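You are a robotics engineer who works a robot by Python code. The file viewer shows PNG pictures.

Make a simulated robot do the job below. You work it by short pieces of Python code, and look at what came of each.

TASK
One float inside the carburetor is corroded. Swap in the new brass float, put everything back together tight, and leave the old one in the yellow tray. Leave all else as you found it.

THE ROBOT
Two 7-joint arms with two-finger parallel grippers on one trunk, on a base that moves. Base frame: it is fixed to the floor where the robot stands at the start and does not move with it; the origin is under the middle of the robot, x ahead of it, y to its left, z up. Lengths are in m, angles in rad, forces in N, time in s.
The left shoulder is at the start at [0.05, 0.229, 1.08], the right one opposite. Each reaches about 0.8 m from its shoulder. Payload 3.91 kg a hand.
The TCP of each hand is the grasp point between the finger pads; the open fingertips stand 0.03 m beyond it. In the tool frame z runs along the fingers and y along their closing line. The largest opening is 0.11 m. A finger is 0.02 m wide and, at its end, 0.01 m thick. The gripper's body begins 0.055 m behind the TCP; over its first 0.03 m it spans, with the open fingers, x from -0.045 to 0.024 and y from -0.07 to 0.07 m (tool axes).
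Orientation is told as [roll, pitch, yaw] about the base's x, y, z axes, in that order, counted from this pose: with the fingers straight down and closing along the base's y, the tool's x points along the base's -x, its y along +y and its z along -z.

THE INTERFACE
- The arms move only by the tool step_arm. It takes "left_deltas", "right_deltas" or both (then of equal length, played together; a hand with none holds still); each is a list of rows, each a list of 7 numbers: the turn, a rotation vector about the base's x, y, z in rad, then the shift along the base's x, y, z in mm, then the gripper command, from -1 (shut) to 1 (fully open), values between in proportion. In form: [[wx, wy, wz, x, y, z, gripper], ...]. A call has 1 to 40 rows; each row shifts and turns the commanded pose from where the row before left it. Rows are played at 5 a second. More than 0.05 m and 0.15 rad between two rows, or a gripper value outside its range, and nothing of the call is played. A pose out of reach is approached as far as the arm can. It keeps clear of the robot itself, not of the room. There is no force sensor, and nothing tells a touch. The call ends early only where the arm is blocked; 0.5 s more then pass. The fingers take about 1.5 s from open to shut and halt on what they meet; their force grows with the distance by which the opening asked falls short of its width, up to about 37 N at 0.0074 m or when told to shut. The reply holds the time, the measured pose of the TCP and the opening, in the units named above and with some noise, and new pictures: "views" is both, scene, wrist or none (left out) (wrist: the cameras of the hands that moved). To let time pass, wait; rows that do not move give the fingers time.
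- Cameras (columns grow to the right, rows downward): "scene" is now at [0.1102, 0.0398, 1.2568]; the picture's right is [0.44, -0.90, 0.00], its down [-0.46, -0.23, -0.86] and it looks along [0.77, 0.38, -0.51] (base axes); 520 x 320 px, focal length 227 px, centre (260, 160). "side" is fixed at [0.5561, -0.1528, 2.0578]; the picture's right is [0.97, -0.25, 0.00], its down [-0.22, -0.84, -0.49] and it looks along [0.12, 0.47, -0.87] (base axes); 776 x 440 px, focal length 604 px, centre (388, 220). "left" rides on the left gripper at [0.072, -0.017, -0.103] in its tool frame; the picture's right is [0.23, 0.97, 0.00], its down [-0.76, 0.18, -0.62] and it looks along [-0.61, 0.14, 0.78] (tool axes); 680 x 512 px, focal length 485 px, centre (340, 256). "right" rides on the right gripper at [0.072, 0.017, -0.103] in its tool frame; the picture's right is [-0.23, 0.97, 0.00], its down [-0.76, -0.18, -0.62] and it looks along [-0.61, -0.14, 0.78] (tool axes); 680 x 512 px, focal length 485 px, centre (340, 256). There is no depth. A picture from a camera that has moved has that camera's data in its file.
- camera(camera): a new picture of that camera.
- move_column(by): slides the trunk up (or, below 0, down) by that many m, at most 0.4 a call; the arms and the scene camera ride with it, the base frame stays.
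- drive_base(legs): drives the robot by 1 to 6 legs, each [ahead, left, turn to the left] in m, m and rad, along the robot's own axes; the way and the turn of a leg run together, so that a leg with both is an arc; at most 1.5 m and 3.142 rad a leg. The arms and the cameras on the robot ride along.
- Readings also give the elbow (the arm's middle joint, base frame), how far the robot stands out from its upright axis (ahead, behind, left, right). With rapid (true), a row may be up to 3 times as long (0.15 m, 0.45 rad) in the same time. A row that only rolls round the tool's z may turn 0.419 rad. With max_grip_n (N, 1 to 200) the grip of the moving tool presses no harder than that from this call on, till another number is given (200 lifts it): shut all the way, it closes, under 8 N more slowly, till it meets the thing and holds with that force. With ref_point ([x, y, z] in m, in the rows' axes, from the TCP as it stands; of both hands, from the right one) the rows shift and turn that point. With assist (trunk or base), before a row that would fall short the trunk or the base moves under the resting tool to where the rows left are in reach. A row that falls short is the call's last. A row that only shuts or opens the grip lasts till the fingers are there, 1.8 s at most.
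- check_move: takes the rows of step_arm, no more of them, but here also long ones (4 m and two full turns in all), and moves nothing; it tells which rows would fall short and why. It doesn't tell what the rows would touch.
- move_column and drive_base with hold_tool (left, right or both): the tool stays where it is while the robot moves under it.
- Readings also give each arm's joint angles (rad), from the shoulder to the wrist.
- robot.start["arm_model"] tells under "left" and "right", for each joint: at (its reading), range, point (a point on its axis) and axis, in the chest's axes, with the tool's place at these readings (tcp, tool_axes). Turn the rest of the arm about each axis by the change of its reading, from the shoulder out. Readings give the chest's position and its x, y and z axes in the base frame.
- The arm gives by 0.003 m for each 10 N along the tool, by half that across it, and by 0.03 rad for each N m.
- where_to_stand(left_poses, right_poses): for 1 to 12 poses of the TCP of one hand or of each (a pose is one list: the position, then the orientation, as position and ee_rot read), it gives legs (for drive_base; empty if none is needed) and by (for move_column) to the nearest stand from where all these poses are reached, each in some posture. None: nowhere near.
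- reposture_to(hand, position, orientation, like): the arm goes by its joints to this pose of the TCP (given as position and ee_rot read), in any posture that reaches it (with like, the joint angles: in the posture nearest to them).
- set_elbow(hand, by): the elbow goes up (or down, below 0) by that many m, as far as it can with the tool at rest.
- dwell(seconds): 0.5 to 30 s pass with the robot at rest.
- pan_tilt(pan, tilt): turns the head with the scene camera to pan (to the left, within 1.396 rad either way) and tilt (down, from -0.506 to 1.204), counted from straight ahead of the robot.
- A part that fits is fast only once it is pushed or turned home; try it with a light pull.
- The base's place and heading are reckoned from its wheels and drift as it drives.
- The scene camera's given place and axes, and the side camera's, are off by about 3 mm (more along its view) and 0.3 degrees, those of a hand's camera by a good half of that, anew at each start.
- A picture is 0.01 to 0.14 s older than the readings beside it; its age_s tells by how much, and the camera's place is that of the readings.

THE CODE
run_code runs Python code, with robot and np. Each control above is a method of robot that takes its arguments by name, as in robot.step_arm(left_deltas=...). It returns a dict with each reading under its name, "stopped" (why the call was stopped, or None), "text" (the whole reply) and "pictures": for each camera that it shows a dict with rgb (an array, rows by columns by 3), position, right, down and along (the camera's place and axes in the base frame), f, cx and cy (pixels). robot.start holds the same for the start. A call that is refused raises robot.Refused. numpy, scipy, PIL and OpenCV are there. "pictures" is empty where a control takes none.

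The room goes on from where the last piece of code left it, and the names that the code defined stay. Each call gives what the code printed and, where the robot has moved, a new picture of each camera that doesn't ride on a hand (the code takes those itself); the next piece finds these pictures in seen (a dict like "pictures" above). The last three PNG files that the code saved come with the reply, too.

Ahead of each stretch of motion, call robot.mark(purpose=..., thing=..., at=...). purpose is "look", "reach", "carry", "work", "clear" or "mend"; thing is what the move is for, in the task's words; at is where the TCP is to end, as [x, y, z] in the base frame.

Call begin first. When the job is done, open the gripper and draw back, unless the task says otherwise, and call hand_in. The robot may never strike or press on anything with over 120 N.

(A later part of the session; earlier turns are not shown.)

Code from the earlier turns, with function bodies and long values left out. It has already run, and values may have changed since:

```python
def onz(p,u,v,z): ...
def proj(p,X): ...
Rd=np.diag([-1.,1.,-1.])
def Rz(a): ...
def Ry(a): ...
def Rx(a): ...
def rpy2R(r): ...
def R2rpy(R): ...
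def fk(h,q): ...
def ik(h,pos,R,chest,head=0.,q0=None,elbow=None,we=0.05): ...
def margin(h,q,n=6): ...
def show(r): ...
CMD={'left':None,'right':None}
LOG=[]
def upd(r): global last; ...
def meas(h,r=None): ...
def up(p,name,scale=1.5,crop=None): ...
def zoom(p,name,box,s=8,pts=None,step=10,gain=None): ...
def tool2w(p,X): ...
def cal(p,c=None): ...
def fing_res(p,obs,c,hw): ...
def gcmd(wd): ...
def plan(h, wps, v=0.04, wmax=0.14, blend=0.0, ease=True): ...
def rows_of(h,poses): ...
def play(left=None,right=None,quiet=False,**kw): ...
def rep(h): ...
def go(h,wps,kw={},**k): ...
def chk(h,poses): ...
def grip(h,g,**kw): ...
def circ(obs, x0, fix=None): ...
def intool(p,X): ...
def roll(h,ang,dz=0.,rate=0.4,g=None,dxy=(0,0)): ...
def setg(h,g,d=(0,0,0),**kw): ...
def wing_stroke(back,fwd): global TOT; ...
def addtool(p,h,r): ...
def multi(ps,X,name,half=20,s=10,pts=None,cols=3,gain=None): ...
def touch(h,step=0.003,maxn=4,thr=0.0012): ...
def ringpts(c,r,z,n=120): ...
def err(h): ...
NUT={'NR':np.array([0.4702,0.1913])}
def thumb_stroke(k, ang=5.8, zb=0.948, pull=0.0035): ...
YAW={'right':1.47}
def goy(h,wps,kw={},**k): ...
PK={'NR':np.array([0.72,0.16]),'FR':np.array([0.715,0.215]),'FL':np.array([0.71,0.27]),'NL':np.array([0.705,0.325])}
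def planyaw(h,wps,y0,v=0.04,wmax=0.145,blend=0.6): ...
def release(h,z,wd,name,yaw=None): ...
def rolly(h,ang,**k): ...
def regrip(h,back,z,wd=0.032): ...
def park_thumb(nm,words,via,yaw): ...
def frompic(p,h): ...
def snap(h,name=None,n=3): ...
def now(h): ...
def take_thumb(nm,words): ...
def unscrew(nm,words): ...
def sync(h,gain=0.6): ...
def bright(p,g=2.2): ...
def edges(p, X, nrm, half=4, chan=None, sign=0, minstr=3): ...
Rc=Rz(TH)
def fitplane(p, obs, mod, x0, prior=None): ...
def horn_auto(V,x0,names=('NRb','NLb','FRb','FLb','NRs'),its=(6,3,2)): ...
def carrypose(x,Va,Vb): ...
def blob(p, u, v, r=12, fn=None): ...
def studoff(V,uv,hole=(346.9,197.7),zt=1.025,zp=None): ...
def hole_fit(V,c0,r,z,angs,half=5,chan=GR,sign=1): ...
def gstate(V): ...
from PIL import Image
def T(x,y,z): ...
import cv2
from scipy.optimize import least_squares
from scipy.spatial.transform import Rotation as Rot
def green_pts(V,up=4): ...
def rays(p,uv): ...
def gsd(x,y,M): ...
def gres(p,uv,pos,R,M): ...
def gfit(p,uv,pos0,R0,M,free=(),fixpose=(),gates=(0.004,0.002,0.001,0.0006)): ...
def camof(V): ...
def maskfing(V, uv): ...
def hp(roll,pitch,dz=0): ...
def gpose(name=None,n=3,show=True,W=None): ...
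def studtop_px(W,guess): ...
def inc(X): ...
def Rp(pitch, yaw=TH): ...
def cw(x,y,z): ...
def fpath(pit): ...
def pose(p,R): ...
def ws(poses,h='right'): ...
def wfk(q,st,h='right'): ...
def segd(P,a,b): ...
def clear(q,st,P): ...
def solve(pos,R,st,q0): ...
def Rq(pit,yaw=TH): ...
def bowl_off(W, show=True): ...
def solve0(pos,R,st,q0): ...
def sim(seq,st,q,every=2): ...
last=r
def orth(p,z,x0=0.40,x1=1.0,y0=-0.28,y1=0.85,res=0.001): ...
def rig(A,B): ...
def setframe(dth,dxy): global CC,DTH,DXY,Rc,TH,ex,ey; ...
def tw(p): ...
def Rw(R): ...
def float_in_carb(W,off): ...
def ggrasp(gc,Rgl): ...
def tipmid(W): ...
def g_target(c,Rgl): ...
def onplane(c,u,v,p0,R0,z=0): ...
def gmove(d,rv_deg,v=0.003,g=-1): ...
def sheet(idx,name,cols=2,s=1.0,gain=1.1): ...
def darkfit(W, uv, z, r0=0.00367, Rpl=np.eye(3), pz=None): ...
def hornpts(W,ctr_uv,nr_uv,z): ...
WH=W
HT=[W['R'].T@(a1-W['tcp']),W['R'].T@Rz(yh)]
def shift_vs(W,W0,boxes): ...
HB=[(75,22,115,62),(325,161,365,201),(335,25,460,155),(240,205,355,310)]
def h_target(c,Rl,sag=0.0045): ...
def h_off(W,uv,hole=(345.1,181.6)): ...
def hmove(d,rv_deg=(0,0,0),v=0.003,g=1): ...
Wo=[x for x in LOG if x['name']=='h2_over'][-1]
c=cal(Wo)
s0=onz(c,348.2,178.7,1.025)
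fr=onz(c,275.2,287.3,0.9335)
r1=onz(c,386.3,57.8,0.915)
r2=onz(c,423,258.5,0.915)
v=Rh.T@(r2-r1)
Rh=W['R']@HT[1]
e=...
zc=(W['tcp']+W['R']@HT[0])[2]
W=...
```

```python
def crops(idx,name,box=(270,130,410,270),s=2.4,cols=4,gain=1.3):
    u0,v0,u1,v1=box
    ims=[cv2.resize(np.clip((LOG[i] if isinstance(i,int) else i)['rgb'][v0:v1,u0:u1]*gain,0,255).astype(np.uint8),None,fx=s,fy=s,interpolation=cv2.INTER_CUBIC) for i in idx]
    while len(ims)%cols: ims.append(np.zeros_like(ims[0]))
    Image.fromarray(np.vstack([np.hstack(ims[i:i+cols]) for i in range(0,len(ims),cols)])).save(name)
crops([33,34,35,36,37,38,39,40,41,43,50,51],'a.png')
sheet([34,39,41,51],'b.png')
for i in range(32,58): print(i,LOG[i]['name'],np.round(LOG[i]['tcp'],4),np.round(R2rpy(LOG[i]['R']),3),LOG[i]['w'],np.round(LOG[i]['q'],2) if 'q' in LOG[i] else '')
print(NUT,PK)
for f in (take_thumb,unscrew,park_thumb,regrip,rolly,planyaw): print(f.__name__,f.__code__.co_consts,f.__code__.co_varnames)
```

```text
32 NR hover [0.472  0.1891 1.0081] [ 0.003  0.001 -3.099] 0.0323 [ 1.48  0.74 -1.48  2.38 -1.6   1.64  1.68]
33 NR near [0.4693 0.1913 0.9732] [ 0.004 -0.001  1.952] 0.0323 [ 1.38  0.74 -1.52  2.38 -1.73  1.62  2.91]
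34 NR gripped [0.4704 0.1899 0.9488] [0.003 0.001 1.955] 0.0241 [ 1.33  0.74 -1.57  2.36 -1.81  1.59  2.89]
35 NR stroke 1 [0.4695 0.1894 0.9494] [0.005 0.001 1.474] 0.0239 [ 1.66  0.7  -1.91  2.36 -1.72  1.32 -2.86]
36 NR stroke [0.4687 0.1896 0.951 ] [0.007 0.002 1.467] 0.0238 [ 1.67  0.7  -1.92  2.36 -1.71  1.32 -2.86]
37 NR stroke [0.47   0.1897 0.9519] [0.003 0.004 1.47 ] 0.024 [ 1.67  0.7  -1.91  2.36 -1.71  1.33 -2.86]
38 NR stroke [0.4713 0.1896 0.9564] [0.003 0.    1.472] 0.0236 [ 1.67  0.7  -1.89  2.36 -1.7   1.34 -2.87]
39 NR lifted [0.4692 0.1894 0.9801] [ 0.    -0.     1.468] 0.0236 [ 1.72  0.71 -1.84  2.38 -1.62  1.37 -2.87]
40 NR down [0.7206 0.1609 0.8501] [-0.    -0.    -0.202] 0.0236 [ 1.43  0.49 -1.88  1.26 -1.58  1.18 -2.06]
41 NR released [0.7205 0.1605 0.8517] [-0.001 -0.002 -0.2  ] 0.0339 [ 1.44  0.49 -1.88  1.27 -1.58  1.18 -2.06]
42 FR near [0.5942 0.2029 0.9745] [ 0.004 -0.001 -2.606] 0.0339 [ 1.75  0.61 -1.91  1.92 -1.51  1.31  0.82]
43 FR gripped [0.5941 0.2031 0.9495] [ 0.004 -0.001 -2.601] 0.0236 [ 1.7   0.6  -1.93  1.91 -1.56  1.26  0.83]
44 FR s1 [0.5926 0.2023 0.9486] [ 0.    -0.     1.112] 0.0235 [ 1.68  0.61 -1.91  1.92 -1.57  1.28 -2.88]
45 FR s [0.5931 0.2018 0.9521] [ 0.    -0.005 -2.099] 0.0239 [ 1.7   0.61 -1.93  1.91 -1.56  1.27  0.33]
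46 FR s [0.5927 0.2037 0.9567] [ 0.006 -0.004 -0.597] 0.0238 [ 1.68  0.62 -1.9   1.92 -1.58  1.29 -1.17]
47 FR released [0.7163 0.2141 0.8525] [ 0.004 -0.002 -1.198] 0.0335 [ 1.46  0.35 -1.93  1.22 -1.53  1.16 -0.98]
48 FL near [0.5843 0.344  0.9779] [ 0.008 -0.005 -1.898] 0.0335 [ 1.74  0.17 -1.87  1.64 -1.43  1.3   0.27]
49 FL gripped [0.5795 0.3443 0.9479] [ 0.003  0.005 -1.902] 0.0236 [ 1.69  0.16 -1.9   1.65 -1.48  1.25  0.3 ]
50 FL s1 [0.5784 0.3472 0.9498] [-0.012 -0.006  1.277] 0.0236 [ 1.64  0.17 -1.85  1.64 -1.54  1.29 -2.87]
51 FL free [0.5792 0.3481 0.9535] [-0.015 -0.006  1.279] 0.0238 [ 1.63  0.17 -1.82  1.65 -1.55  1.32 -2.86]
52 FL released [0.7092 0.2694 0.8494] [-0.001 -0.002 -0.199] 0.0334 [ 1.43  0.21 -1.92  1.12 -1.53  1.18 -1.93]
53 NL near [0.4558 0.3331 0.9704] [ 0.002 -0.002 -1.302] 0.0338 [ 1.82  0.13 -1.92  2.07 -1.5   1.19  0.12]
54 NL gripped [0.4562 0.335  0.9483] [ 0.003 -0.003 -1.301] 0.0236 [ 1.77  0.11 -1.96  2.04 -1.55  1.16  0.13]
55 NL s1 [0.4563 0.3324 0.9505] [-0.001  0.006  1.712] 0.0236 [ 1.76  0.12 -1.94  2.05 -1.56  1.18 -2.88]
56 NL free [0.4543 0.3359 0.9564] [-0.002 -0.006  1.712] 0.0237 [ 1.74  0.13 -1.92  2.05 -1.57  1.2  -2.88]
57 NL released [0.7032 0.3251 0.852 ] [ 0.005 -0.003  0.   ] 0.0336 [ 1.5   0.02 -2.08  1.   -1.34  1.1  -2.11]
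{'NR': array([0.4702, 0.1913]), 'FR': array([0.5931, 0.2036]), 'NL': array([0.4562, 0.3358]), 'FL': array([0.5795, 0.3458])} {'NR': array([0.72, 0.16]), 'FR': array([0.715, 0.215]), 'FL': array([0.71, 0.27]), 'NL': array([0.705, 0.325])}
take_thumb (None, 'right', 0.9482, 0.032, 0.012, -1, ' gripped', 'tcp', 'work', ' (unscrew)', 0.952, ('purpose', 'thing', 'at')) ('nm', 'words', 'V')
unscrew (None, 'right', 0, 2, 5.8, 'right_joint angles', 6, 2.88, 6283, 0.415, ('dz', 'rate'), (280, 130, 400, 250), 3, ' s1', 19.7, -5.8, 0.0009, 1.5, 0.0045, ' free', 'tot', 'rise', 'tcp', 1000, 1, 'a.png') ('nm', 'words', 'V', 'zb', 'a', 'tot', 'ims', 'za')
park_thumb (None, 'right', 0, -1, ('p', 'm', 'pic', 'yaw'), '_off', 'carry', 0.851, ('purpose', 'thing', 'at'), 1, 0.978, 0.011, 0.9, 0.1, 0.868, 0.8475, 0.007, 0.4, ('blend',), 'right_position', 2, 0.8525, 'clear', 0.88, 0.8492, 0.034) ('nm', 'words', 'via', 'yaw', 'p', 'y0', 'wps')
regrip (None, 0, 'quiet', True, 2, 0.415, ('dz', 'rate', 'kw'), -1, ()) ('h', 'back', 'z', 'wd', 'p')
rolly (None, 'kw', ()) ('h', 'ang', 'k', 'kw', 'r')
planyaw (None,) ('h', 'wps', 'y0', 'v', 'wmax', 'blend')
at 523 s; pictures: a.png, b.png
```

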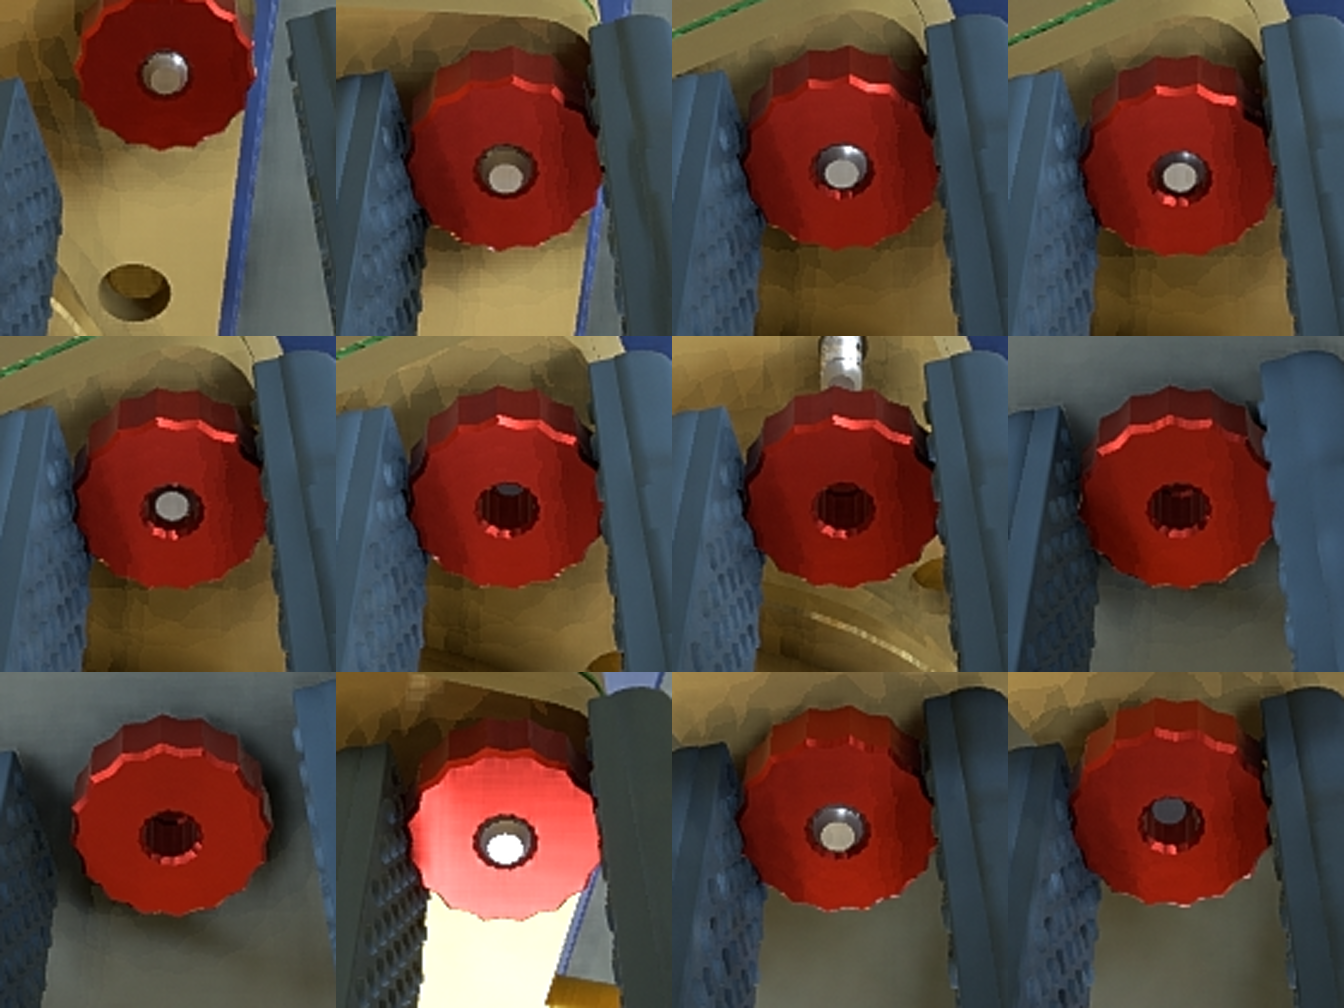

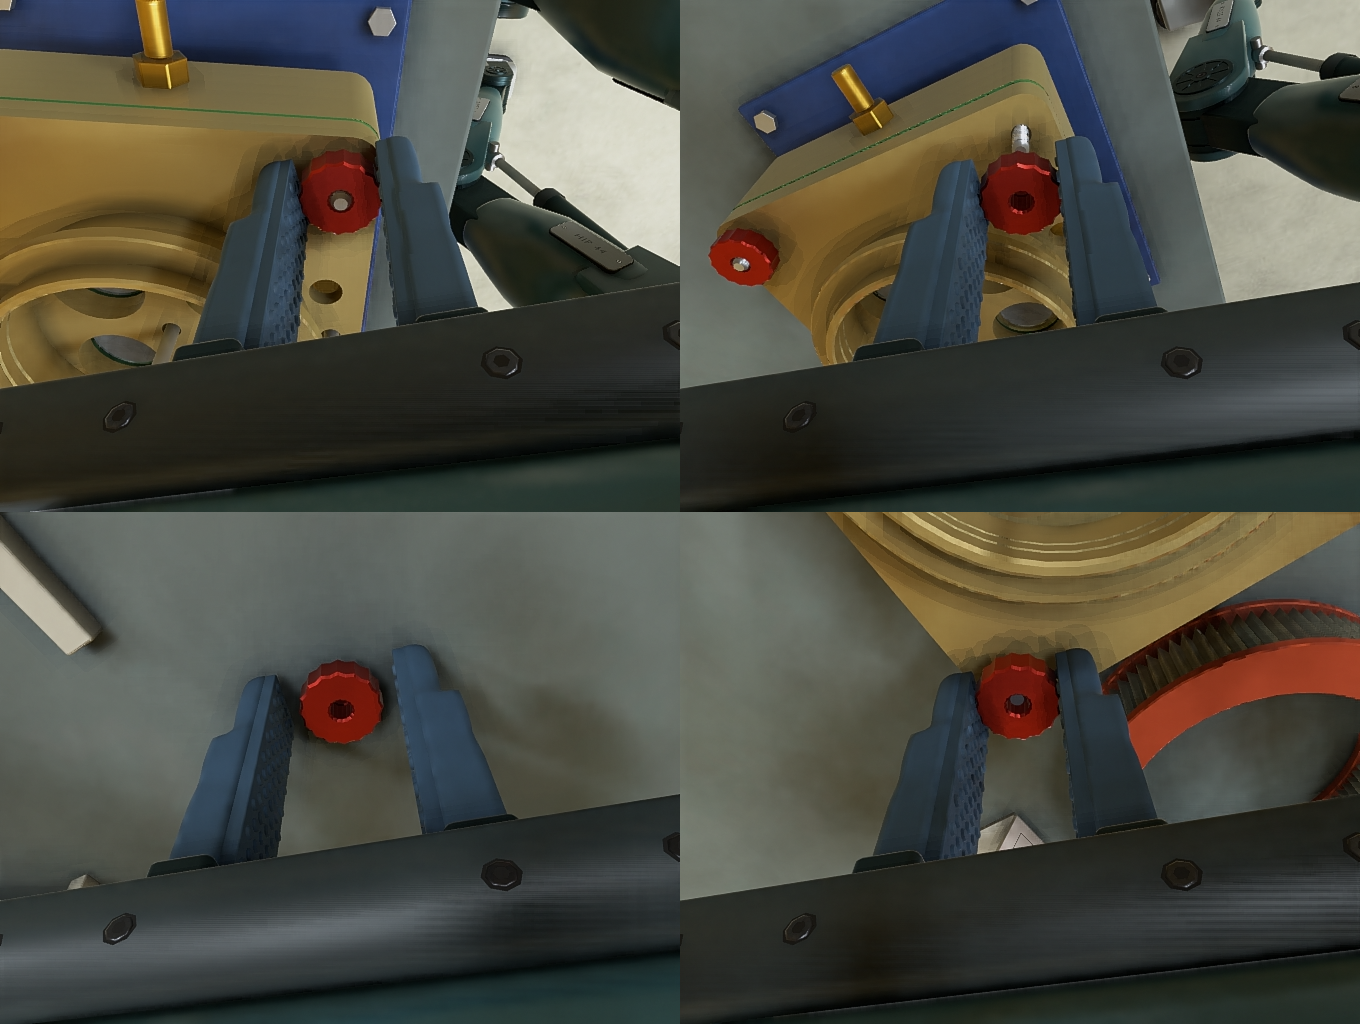

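```python
def red_pts(W,box,up=4):
    u0,v0,u1,v1=box; a=W['rgb'][v0:v1,u0:u1].astype(np.float32)
    s=(a[...,0]-np.maximum(a[...,1],a[...,2]))/(a[...,0]+6)
    s=cv2.resize(s,None,fx=up,fy=up,interpolation=cv2.INTER_CUBIC)
    m=cv2.morphologyEx((s>0.42).astype(np.uint8),cv2.MORPH_CLOSE,np.ones((9,9),np.uint8))
    cs,_=cv2.findContours(m,cv2.RETR_EXTERNAL,cv2.CHAIN_APPROX_NONE)
    return [((c_[::4,0,:]+0.5)/up-0.5+[u0,v0]) for c_ in cs if len(c_)>300]
def nutres(c,uv,x,y,z0,h,r):
    o,d=rays(c,uv); best=None
    for z in np.linspace(z0,z0+h,8):
        t=(z-o[2])/d[:,2]; X=o+d*t[:,None]; s=np.hypot(X[:,0]-x,X[:,1]-y)-r
        best=s if best is None else np.minimum(best,s)
    return best
def nutfit(W,xy,z0,h=0.0135,r=0.0118,free=False):
    c=cal(W); u,v=proj(c,np.r_[xy,z0+h/2])
    cs=red_pts(W,(int(max(u-75,0)),int(max(v-75,0)),int(u+75),int(v+75)))
    uv=min(cs,key=lambda P:np.linalg.norm(P.mean(0)-[u,v]))
    x0=[xy[0],xy[1]]+([h,r] if free else [])
    f=least_squares(lambda x:nutres(c,uv,x[0],x[1],z0,x[2] if free else h,x[3] if free else r)*1e3,x0,loss='cauchy',f_scale=0.3,x_scale=1e-3)
    return f.x,float(np.median(np.abs(f.fun)))
for i,nm in ((41,'NR'),(47,'FR'),(52,'FL'),(57,'NL')):
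    x,e=nutfit(LOG[i],PK[nm],0.8195,free=True); print(nm,x,e,LOG[i]['tcp'])
PKN={nm:tw(nutfit(LOG[i],PK[nm],0.8195)[0]) for i,nm in ((41,'NR'),(47,'FR'),(52,'FL'),(57,'NL'))}
NUTN={'NR':tw([0.4699,0.1905]),'FR':tw([0.5932,0.2029]),'FL':tw([0.5795,0.3458]),'NL':tw([0.4562,0.3352])}
print(PKN,NUTN,[np.round(cw(a*0.0617,b*0.0718,0)[:2],4) for a,b in((-1,-1),(1,-1),(1,1),(-1,1))])
p,R,g=CMD['right']; nm='NR'; yp=0.55; g2=gcmd(0.034)
tg=np.r_[PKN[nm],0.872]
wps=[(p-0.045*R[:,2],R,g,0.012),(np.array([0.63,0.24,1.0]),Rz(0.25)@Ry(np.radians(16))@Rd,g2,0.03),(tg+np.array([-0.01,0.005,0.04]),Rz(yp)@Rd,g2,0.03),(tg,Rz(yp)@Rd,g2,0.012)]
seq=plan('right',wps,blend=0.8); t=chk('right',seq); print(len(seq),t[:300])
if t.startswith('every'):
    robot.mark(purpose='reach',thing='thumb nut',at=[float(tg[0]),float(tg[1]),0.853])
    play(right=seq); YAW['right']=yp
    W=snap('right','NR2 hover',3); x,e=nutfit(W,PKN[nm],0.8195); print(x,e,W['tcp'])
    sheet([W],'a.png',cols=1,s=1.5)
```

```text
NR [0.7238 0.1591 0.0077 0.0121] 0.18779932330603538 [0.7205 0.1605 0.8517]
FR [0.7171 0.2116 0.008  0.0121] 0.20132202300363577 [0.7163 0.2141 0.8525]
FL [0.7082 0.2688 0.0074 0.0123] 0.2288157108685327 [0.7092 0.2694 0.8494]
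NL [0.7062 0.3242 0.0077 0.0122] 0.21000147169371233 [0.7032 0.3251 0.852 ]
{'NR': array([0.7211, 0.1644]), 'FR': array([0.717 , 0.2187]), 'FL': array([0.7077, 0.2728]), 'NL': array([0.7053, 0.3279])} {'NR': array([0.4705, 0.1927]), 'FR': array([0.5937, 0.2058]), 'FL': array([0.5791, 0.3486]), 'NL': array([0.4559, 0.3373])} [array([0.4703, 0.1936]), array([0.5932, 0.2052]), array([0.5797, 0.3482]), array([0.4568, 0.3366])]
16 every row is in reach
right t 526.5 pos [0.7227 0.1627 0.8702] err mm [ 1.6 -1.7 -1.8] rpy [-0.004, 0.001, 0.548] rot err [-0.004 -0.001 -0.002] w 0.0334 q [1.48, 0.6, -1.88, 1.37, -1.58, 1.2, -2.75]
[0.7208 0.1628] 0.3664693205882698 [0.7208 0.1621 0.8704]
at 527 s; pictures: scene, side, a.png
```

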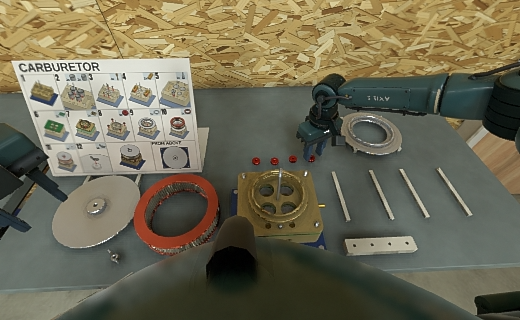

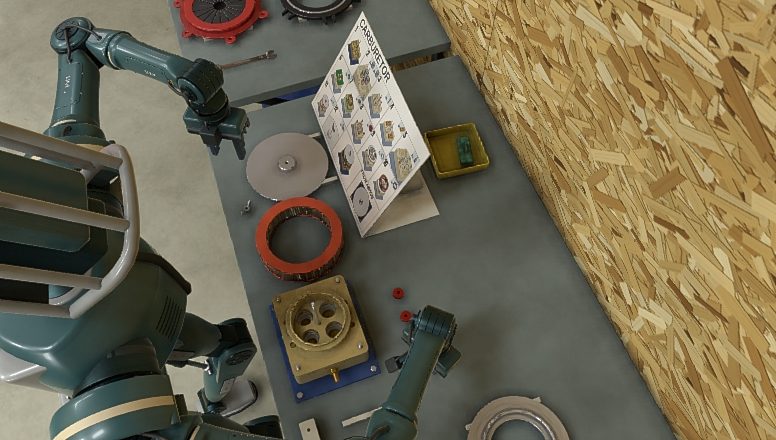

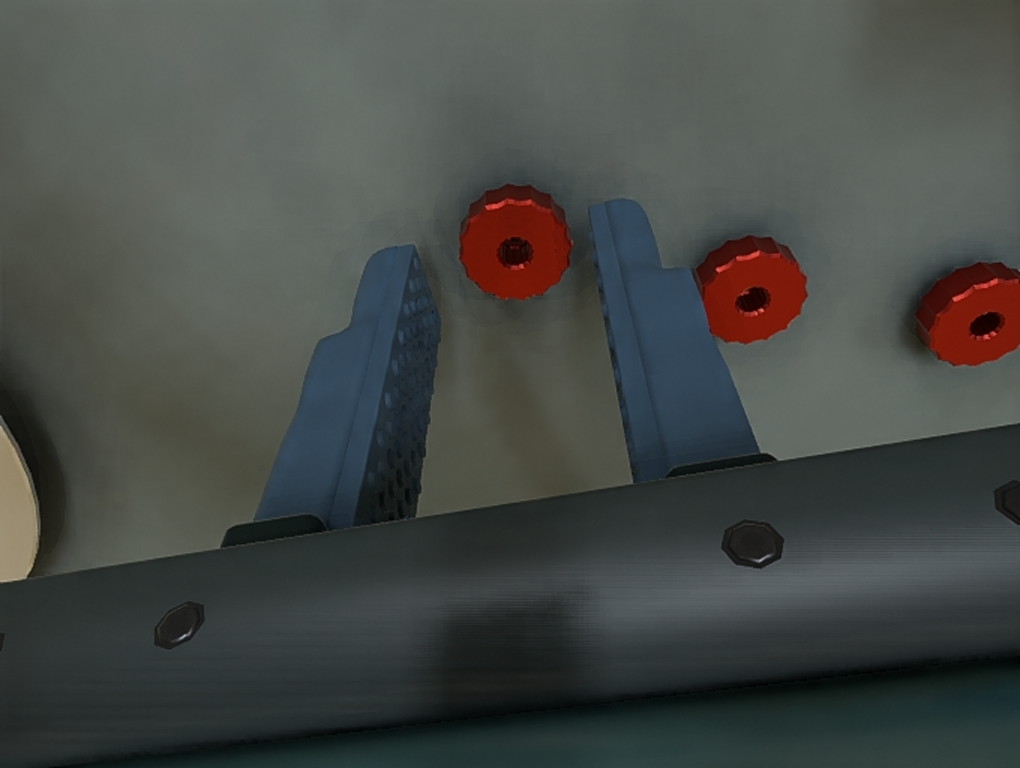

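```python
def nutfit(W,xy,ztop,h=0.0075,r=0.0116,free=False):
    c=cal(W); u,v=proj(c,np.r_[xy,ztop-h/2])
    cs=red_pts(W,(int(max(u-75,0)),int(max(v-75,0)),int(u+75),int(v+75)))
    uv=min(cs,key=lambda P:np.linalg.norm(P.mean(0)-[u,v]))
    x0=[xy[0],xy[1]]+([h,r] if free else [])
    f=least_squares(lambda x:nutres(c,uv,x[0],x[1],ztop-(x[2] if free else h),x[2] if free else h,x[3] if free else r)*1e3,x0,loss='cauchy',f_scale=0.3,x_scale=1e-3)
    return f.x,float(np.median(np.abs(f.fun)))
for i in (34,43,49,54):
    x,e=nutfit(LOG[i],LOG[i]['tcp'][:2],0.9318,free=True); print(i,np.round(x,4),e,'nut-tcp in tool',np.round(LOG[i]['R'].T@(np.r_[x[:2],0.9318]-LOG[i]['tcp'])*1e3,1))
for i in (40,41,47,52,57):
    x,e=nutfit(LOG[i],LOG[i]['tcp'][:2],0.8338,free=True); print(i,np.round(x,4),e,'nut-tcp in tool',np.round(LOG[i]['R'].T@(np.r_[x[:2],0.8338]-LOG[i]['tcp'])*1e3,1))
x,e=nutfit(W,PKN[nm],0.8338,free=True); print(x,e,W['tcp'])
```

```text
34 [0.4706 0.1897 0.0088 0.0114] 0.22782386259597928 nut-tcp in tool [ 0.2 -0.1 17. ]
43 [0.5949 0.2034 0.007  0.0118] 0.415257272265733 nut-tcp in tool [ 0.9  0.1 17.7]
49 [0.5806 0.3469 0.0092 0.0113] 0.20636528760677347 nut-tcp in tool [ 2.6  0.1 16.1]
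54 [0.4563 0.335  0.0095 0.0112] 0.2344686966042151 nut-tcp in tool [ 0.   0.  16.5]
40 [0.7206 0.161  0.0087 0.0112] 0.21590105970443335 nut-tcp in tool [ 0.   0.  16.3]
41 [0.7201 0.1608 0.0072 0.0115] 0.17593859534600387 nut-tcp in tool [ 0.5  0.2 17.9]
47 [0.7165 0.2154 0.0076 0.0115] 0.18854093336702002 nut-tcp in tool [ 1.2  0.6 18.7]
52 [0.7044 0.2706 0.0068 0.0116] 0.2208042812783563 nut-tcp in tool [ 5.   0.3 15.6]
57 [0.7022 0.3251 0.0072 0.0116] 0.20067037267147617 nut-tcp in tool [ 1.  -0.1 18.2]
[0.7206 0.1627 0.0074 0.0114] 0.17075717223861192 [0.7208 0.1621 0.8704]
at 527 s; pictures: none, as the robot has not moved
```

```python
ZN=0.8338
def pick_nut(nm,W):
    x,e=nutfit(W,PKN[nm],ZN); p,R,g=CMD['right']
    d=np.r_[x-W['tcp'][:2],0.8528-(W['tcp'][2]+last['right_position'][2])/2]
    go('right',[(p+d,R,g,0.006)],kw=dict(quiet=True))
    W=snap('right',nm+'2 at',2); x,e=nutfit(W,x,ZN); o=W['R'].T@(np.r_[x,ZN]-W['tcp']); print('nut in tool',np.round(o*1e3,1),'z',W['tcp'][2],last['right_position'][2])
    if abs(o[0])>0.0013:
        play(right=setg('right',g,d=tuple(np.r_[(W['R']@np.array([o[0],0,0]))[:2],0])),quiet=True)
        W=snap('right',nm+'2 at',2); x,e=nutfit(W,x,ZN); o=W['R'].T@(np.r_[x,ZN]-W['tcp']); print('nut in tool',np.round(o*1e3,1))
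    grip('right',-1)
    W=snap('right',nm+'2 held',2); x,e=nutfit(W,x,ZN); o=W['R'].T@(np.r_[x,ZN]-W['tcp']); print('held: nut in tool',np.round(o*1e3,1),W['w'])
    return W,o
W,NO=pick_nut('NR',W)
Y0={'NR':1.50,'FR':1.14,'FL':1.31,'NL':1.74}
def carry_nut(nm,via,zh=0.992):
    p,R,g=CMD['right']; y=YAW['right']; y1=Y0[nm]
    tg=np.r_[NUTN[nm],zh]
    wps=[(p+np.array([0,0,0.03]),Rz(y)@Rd,-1,0.015)]+[(np.array(v),Rz(y+(y1-y)*f)@Rd,-1,0.035) for v,f in via]+[(tg+np.array([0,0,0.012]),Rz(y1)@Rd,-1,0.025),(tg,Rz(y1)@Rd,-1,0.008)]
    seq=plan('right',wps,blend=0.8); t=chk('right',seq+[[np.r_[NUTN[nm],0.95],Rz(y1)@Rd,-1]]); print(len(seq),t[:300])
    assert t.startswith('every')
    robot.mark(purpose='carry',thing='thumb nut',at=[float(tg[0]),float(tg[1]),0.954])
    play(right=seq); YAW['right']=y1
    return snap('right',nm+'2 over',3)
if 0.022<W['w']<0.0255:
    W=carry_nut('NR',[((0.66,0.14,0.985),0.4),((0.53,0.165,1.01),0.85)])
    zoom(W,'a.png',(280,70,400,250),6,gain=1.2)
```

```text
nut in tool [ 1.1 -1.3 18.4] z 0.8521427349721118 0.8528
right t 528.5 pos [0.721  0.166  0.8528] err mm [ 0.1  0.9 -1.7] rpy [-0.004, 0.003, 0.548] rot err [-0.005  0.    -0.002] w 0.0236 q [1.44, 0.57, -1.89, 1.34, -1.59, 1.17, -2.76]
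held: nut in tool [ 1.1  0.3 18.2] 0.0236
15 every row is in reach
right t 531.8 pos [0.4708 0.193  0.991 ] err mm [ 0.3  0.3 -1. ] rpy [0.004, -0.001, 1.5] rot err [0.001 0.004 0.   ] w 0.0235 q [1.74, 0.78, -1.83, 2.43, -1.59, 1.38, -2.87]
at 532 s; pictures: scene, side, a.png
```

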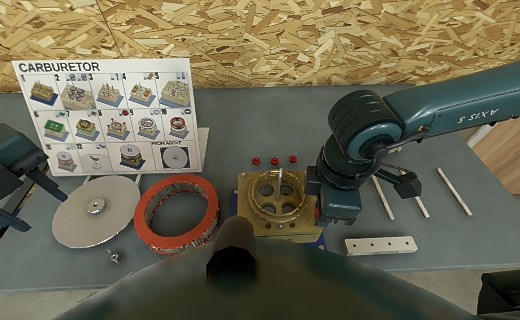

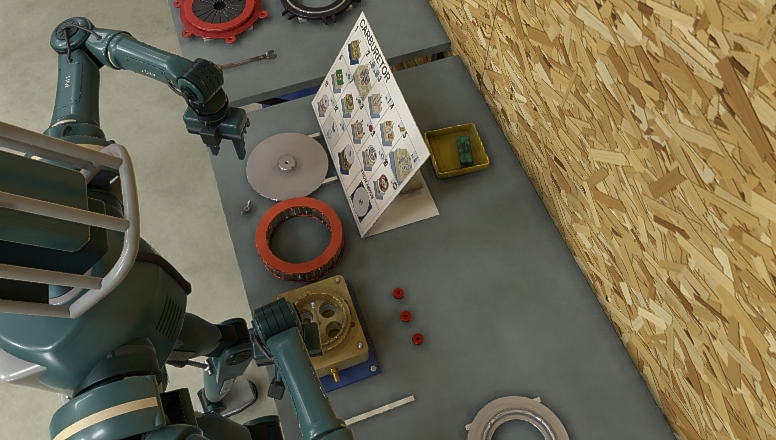

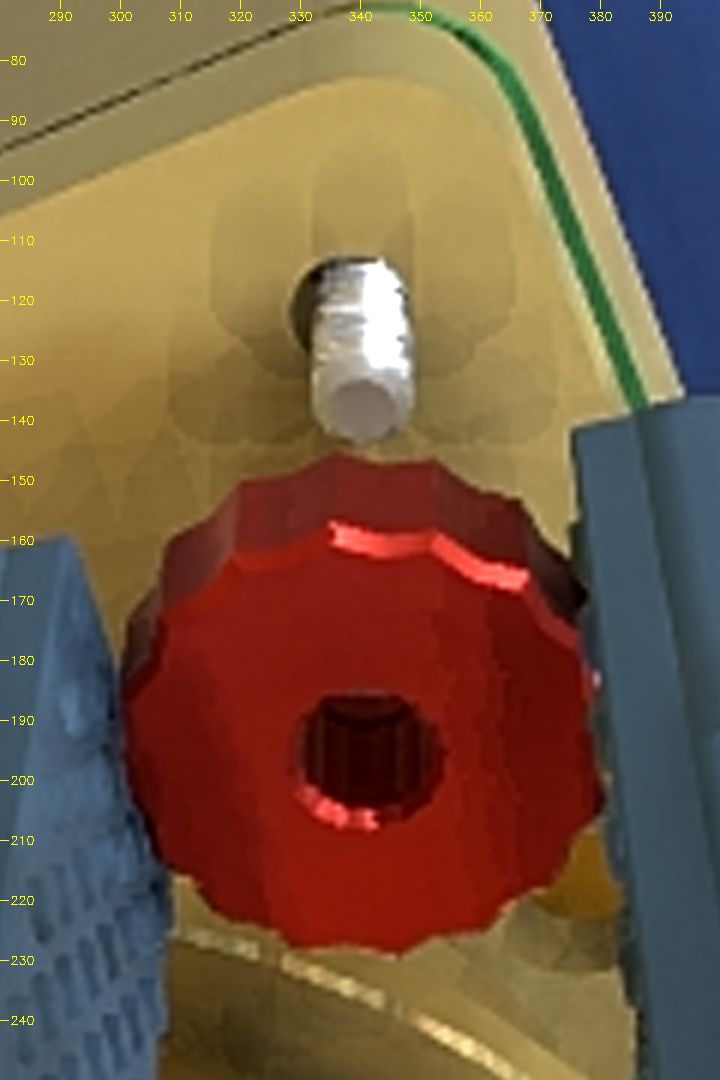

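```python
def stud_off(W,uv,NO):
    c=cal(W); s=onz(c,uv[0],uv[1],0.9335); n=W['tcp']+W['R']@NO
    print('stud',np.round(s,4),'stud-nut mm',np.round((s-n)[:2]*1e3,2),'z',W['tcp'][2],last['right_position'][2]); return (s-n)[:2]
d=stud_off(W,(340.4,138.2),NO)
p,R,g=CMD['right']; z=(W['tcp'][2]+last['right_position'][2])/2
go('right',[(p+np.r_[d,0.9685-z],R,-1,0.006)],kw=dict(quiet=True))
W=snap('right','NR2 low',3); print(W['tcp'],last['right_position'],CMD['right'][0])
zoom(W,'a.png',(280,90,400,250),6,gain=1.2)
```

```text
stud [0.47   0.1933 0.9335] stud-nut mm [-0.05  0.67] z 0.990322284240676 0.991
[0.4692 0.1931 0.97  ] [0.4688, 0.1933, 0.9696] [0.4704 0.1933 0.9698]
at 533 s; pictures: scene, side, a.png
```

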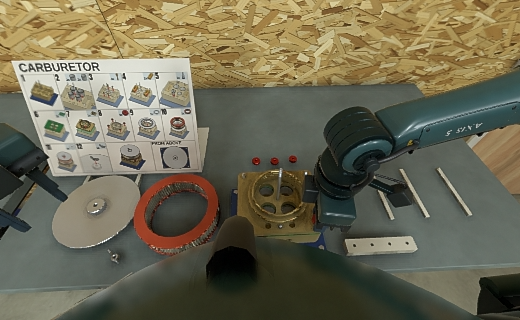

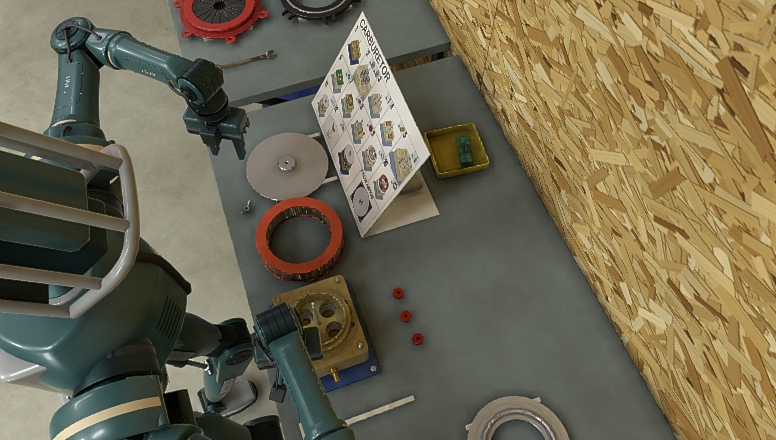

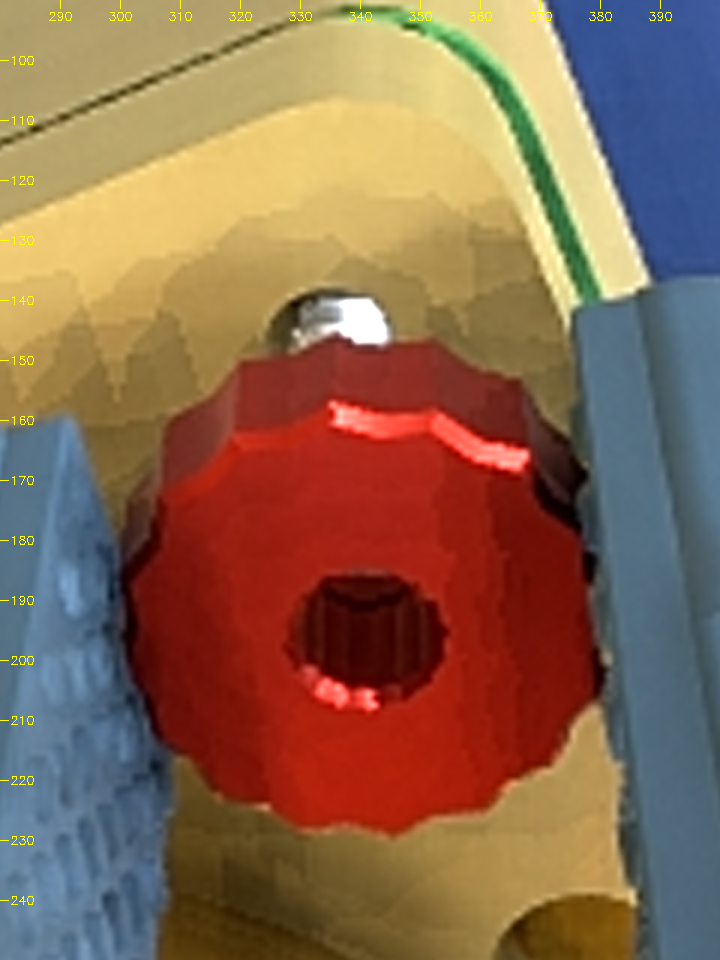

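```python
p,R,g=CMD['right']
go('right',[(p+np.array([0.0011,0,-0.002]),R,-1,0.002),(p+np.array([0.0011,0,-0.008]),R,-1,0.002)],kw=dict(quiet=True))
W=snap('right','NR2 on',2); print(W['tcp'],last['right_position'],CMD['right'][0])
ims=[W]
if (W['tcp'][2]+last['right_position'][2])/2<0.9635:
    p,R,g=CMD['right']
    go('right',[(p+np.array([0,0,0.9515-p[2]]),R,-1,0.003)],kw=dict(quiet=True))
    W=snap('right','NR2 thread',3); print(W['tcp'],last['right_position'],CMD['right'][0]); ims.append(W)
crops(ims+[37,34],'a.png',box=(290,130,390,240),s=3.4,cols=4)
```

```text
[0.4707 0.1932 0.9657] [0.4707, 0.1938, 0.9641] [0.4715 0.1933 0.9618]
at 535 s; pictures: scene, side, a.png
```

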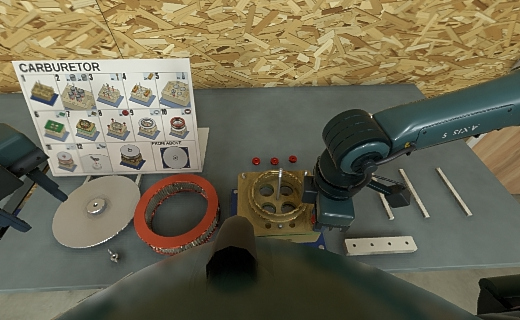

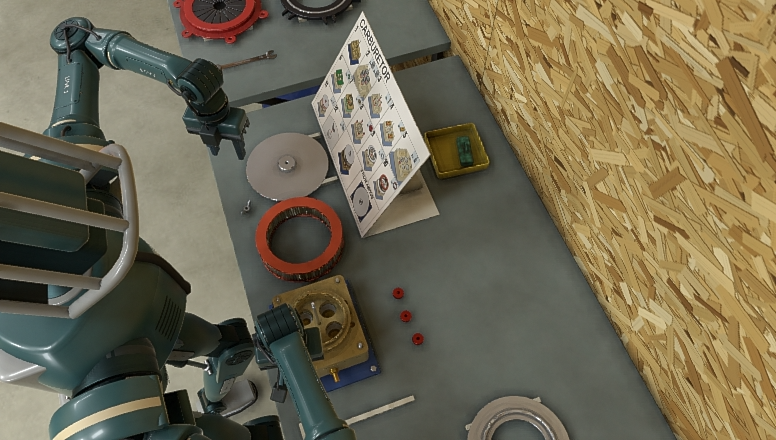

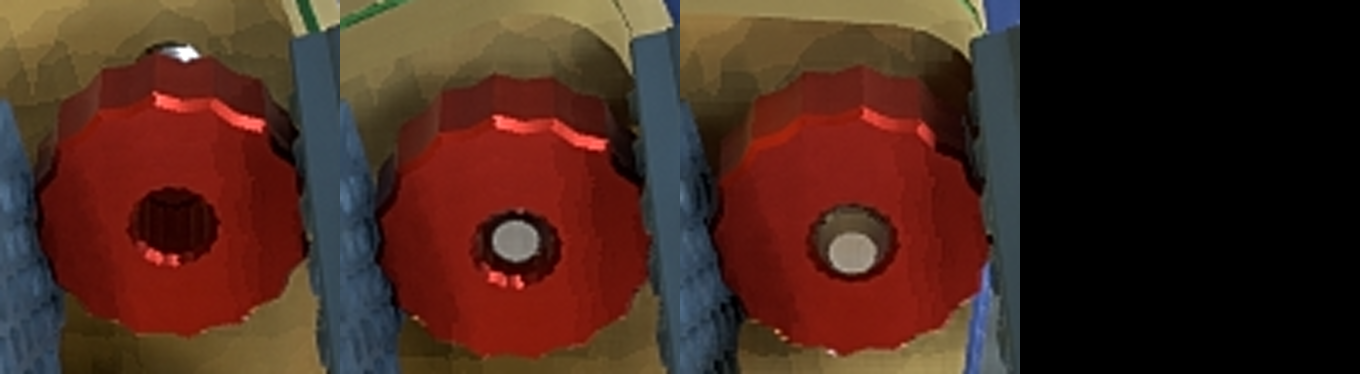

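```python
Wov=[x for x in LOG if x['name']=='NR2 over'][-1]; Wlow=[x for x in LOG if x['name']=='NR2 low'][-1]
def rect_plane(W,ctr,z,half=0.02,res=0.0001):
    c=cal(W); return orth(dict(c,rgb=W['rgb']),z,ctr[0]-half,ctr[0]+half,ctr[1]-half,ctr[1]+half,res)
ims=[]
for V_ in (Wov,Wlow,W):
    n=V_['tcp']+V_['R']@NO
    im=np.clip(rect_plane(V_,n,0.9174,0.022)*1.2,0,255).astype(np.uint8).copy()
    cv2.circle(im,(220,220),37,(0,255,255),1); cv2.circle(im,(220,220),28,(0,255,0),1); cv2.drawMarker(im,(220,220),(0,255,255),cv2.MARKER_CROSS,10,1)
    ims.append(im); print(n)
Image.fromarray(np.hstack(ims)).save('a.png')
zoom(W,'b.png',(310,125,370,215),12,gain=1.5)
```

```text
[0.4701 0.1926 0.9721]
[0.4687 0.192  0.9517]
[0.4703 0.1922 0.9475]
at 535 s; pictures: a.png, b.png
```

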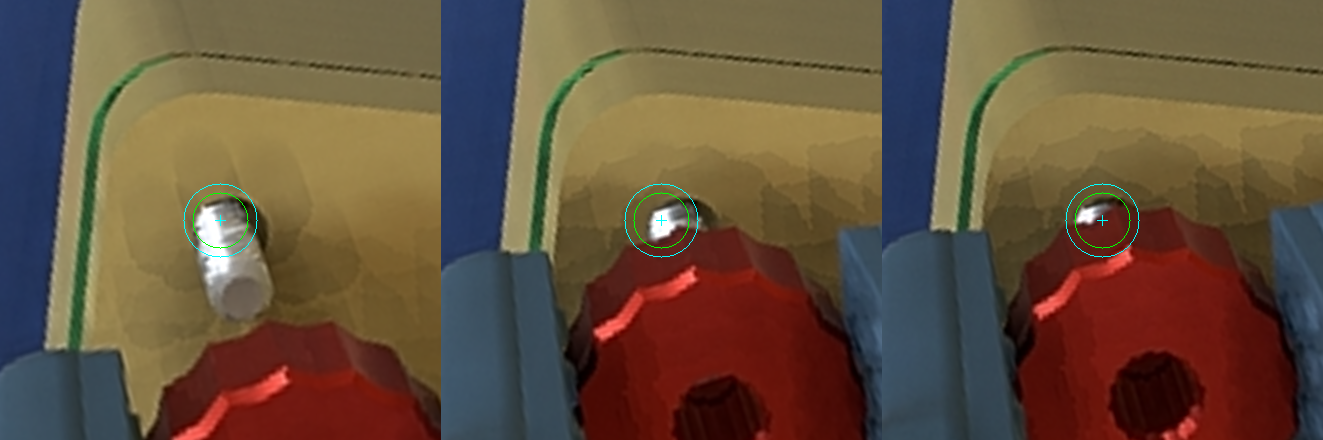

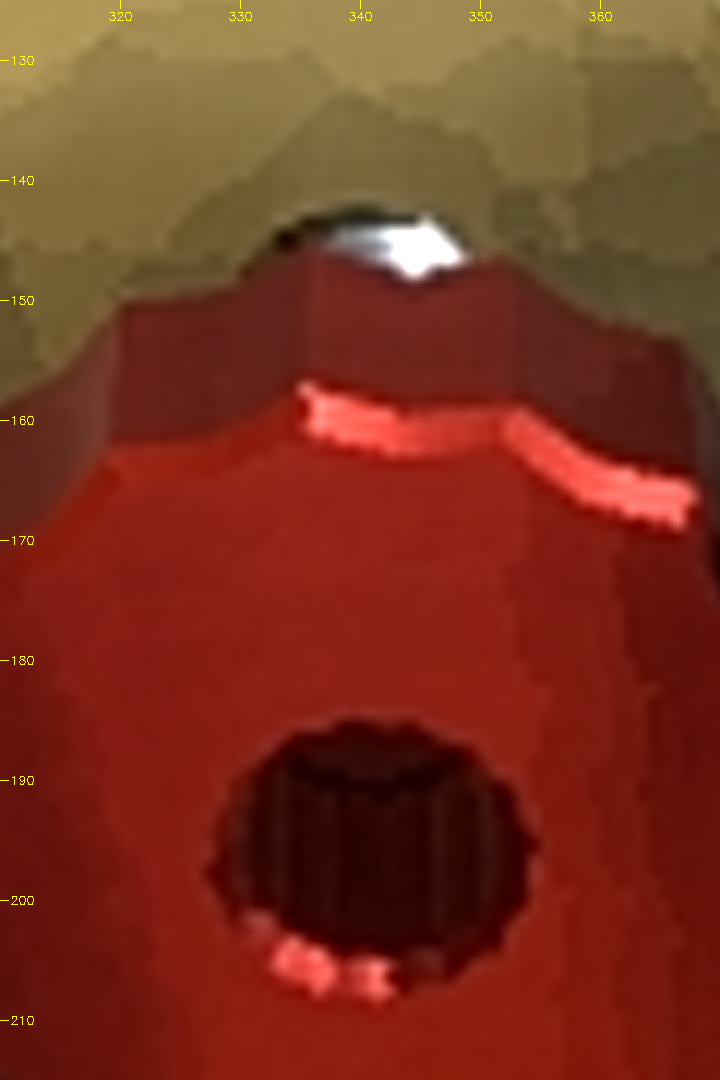

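```python
def zst():
    W=snap('right',None,2); z=(W['tcp'][2]+last['right_position'][2])/2
    print('tcp',np.round((W['tcp']+np.array(last['right_position']))/2,4),'cmd',np.round(CMD['right'][0],4)); return W,z
p,R,g=CMD['right']
play(right=[[p+np.array([0.0001,0.0005,0.001]),R,-1],[p+np.array([0.0002,0.0012,0.001]),R,-1]],quiet=True)
W,z=zst()
def rectshow(Ws,name='a.png',z=0.9174):
    ims=[]
    for V_ in Ws:
        n=V_['tcp']+V_['R']@NO
        im=np.clip(rect_plane(V_,n,z,0.022)*1.2,0,255).astype(np.uint8).copy()
        cv2.circle(im,(220,220),37,(0,255,255),1); cv2.circle(im,(220,220),28,(0,255,0),1); cv2.drawMarker(im,(220,220),(0,255,255),cv2.MARKER_CROSS,10,1)
        ims.append(im)
    Image.fromarray(np.hstack(ims)).save(name)
rectshow([W])
```

```text
tcp [0.4702 0.1937 0.9644] cmd [0.4717 0.1945 0.9628]
at 535 s; pictures: scene, side, a.png
```

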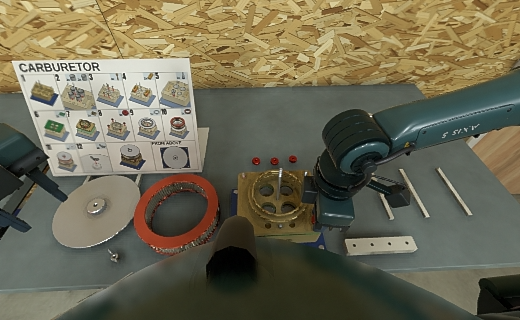

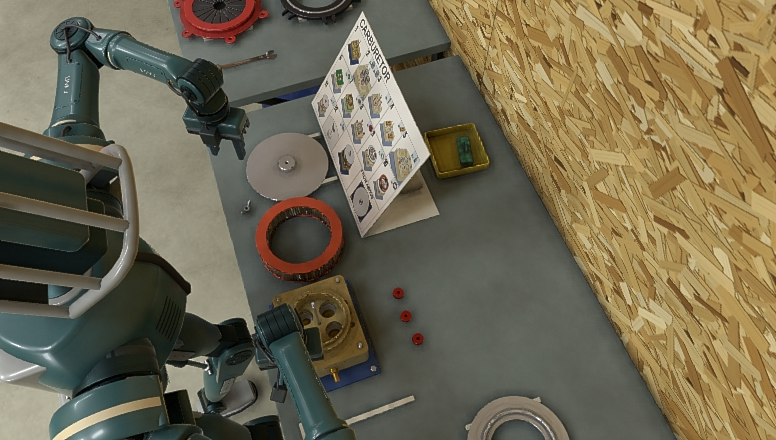

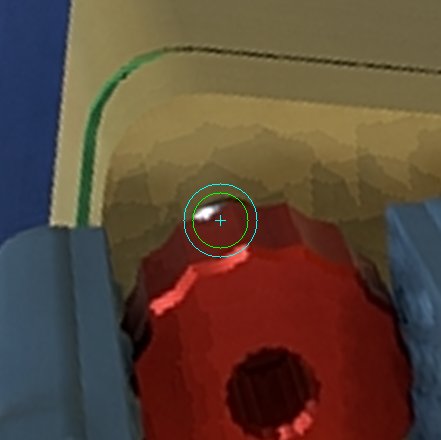

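```python
p,R,g=CMD['right']
p2=np.array([0.4711,0.1942,0.9615])
play(right=[[p2,R,-1],[p2,Rz(-0.3)@R,-1],[p2,Rz(-0.6)@R,-1],[p2,Rz(-0.3)@R,-1],[p2,R,-1]],quiet=True)
W,z=zst(); rectshow([W]); zoom(W,'b.png',(300,120,390,235),8,gain=1.5)
```

```text
tcp [0.4708 0.1927 0.9613] cmd [0.4711 0.1942 0.9615]
at 537 s; pictures: scene, side, a.png, b.png
```

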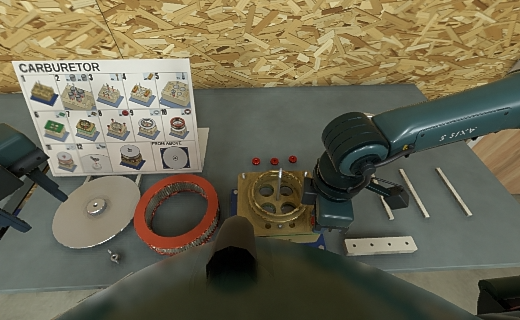

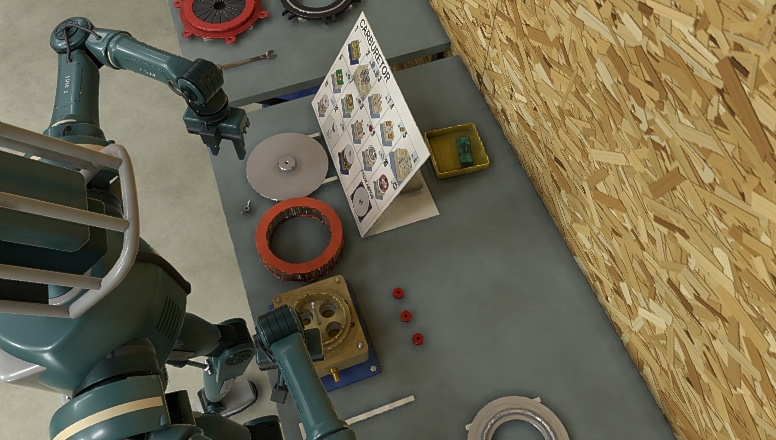

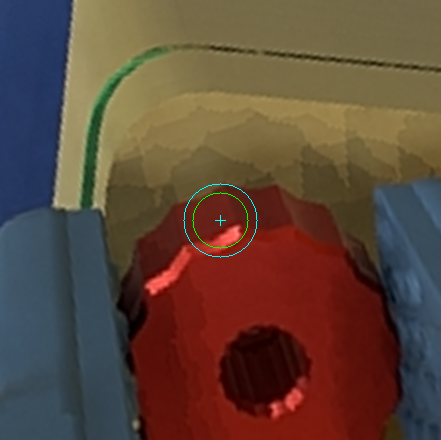

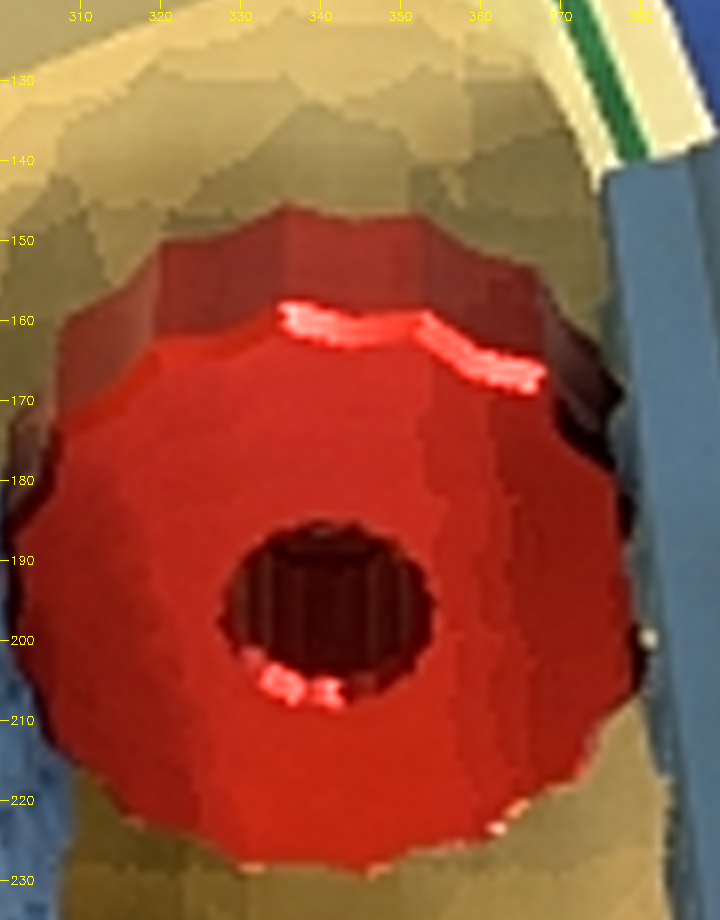

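```python
p,R,g=CMD['right']
go('right',[(np.array([0.4708,0.1928,0.9508]),R,-1,0.003)],kw=dict(quiet=True))
W,z=zst(); ims=[W]
robot.mark(purpose='work',thing='thumb nut (screw on)',at=[0.4706,0.1925,0.95])
if z<0.9545:
    rolly('right',-5.75,dz=-0.0009,rate=0.415)
    W,z=zst(); ims.append(W)
crops(ims+[37,34],'a.png',box=(290,130,390,240),s=3.4,cols=4)
```

```text
tcp [0.4706 0.1924 0.9548] cmd [0.4708 0.1928 0.9508]
at 538 s; pictures: scene, side, a.png
```

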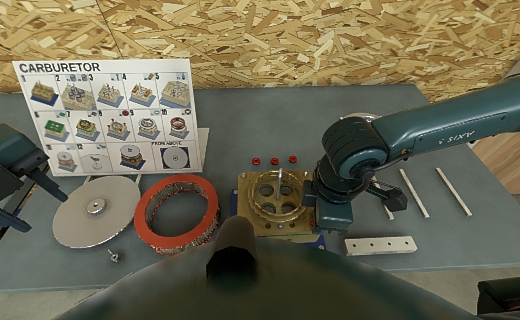

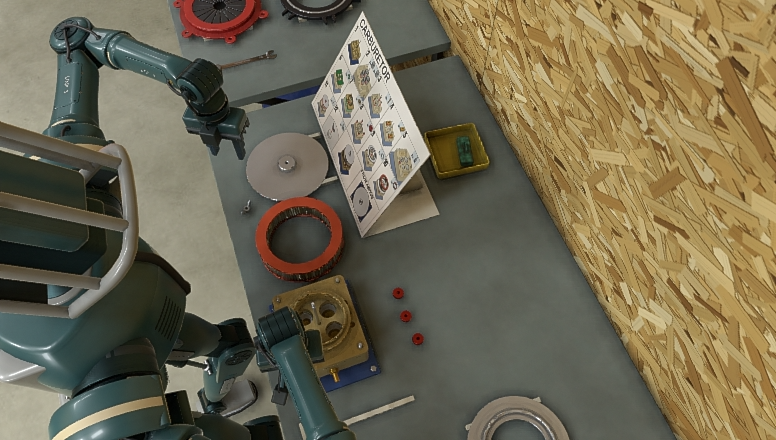

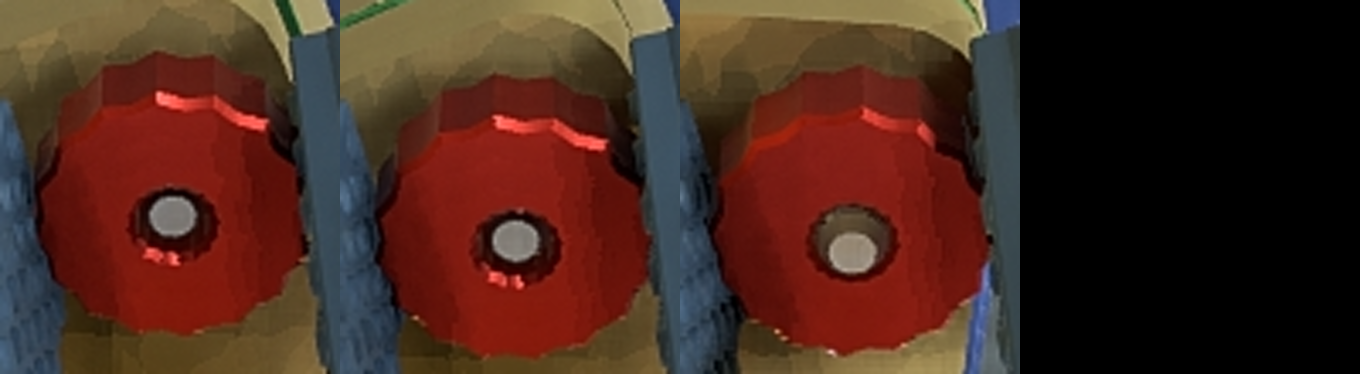

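```python
p,R,g=CMD['right']
play(right=[[np.array([0.4706,0.1923,0.9522]),R,-1]],quiet=True)
rolly('right',-5.75,dz=-0.0009,rate=0.415)
W1,z=zst(); ims=[W,W1]
crops(ims+[36,34],'a.png',box=(290,130,390,240),s=3.4,cols=4)
```

```text
right t 542.2 pos [0.4713 0.1933 0.9532] err mm [0.7 1.  1.9] rpy [-0.004, -0.005, 2.031] rot err [ 0.006 -0.001 -0.002] w 0.0235 q [1.33, 0.81, -1.56, 2.41, -1.81, 1.58, 2.86]
tcp [0.4714 0.1929 0.9532] cmd [0.4706 0.1923 0.9513]
at 542 s; pictures: scene, side, a.png
```

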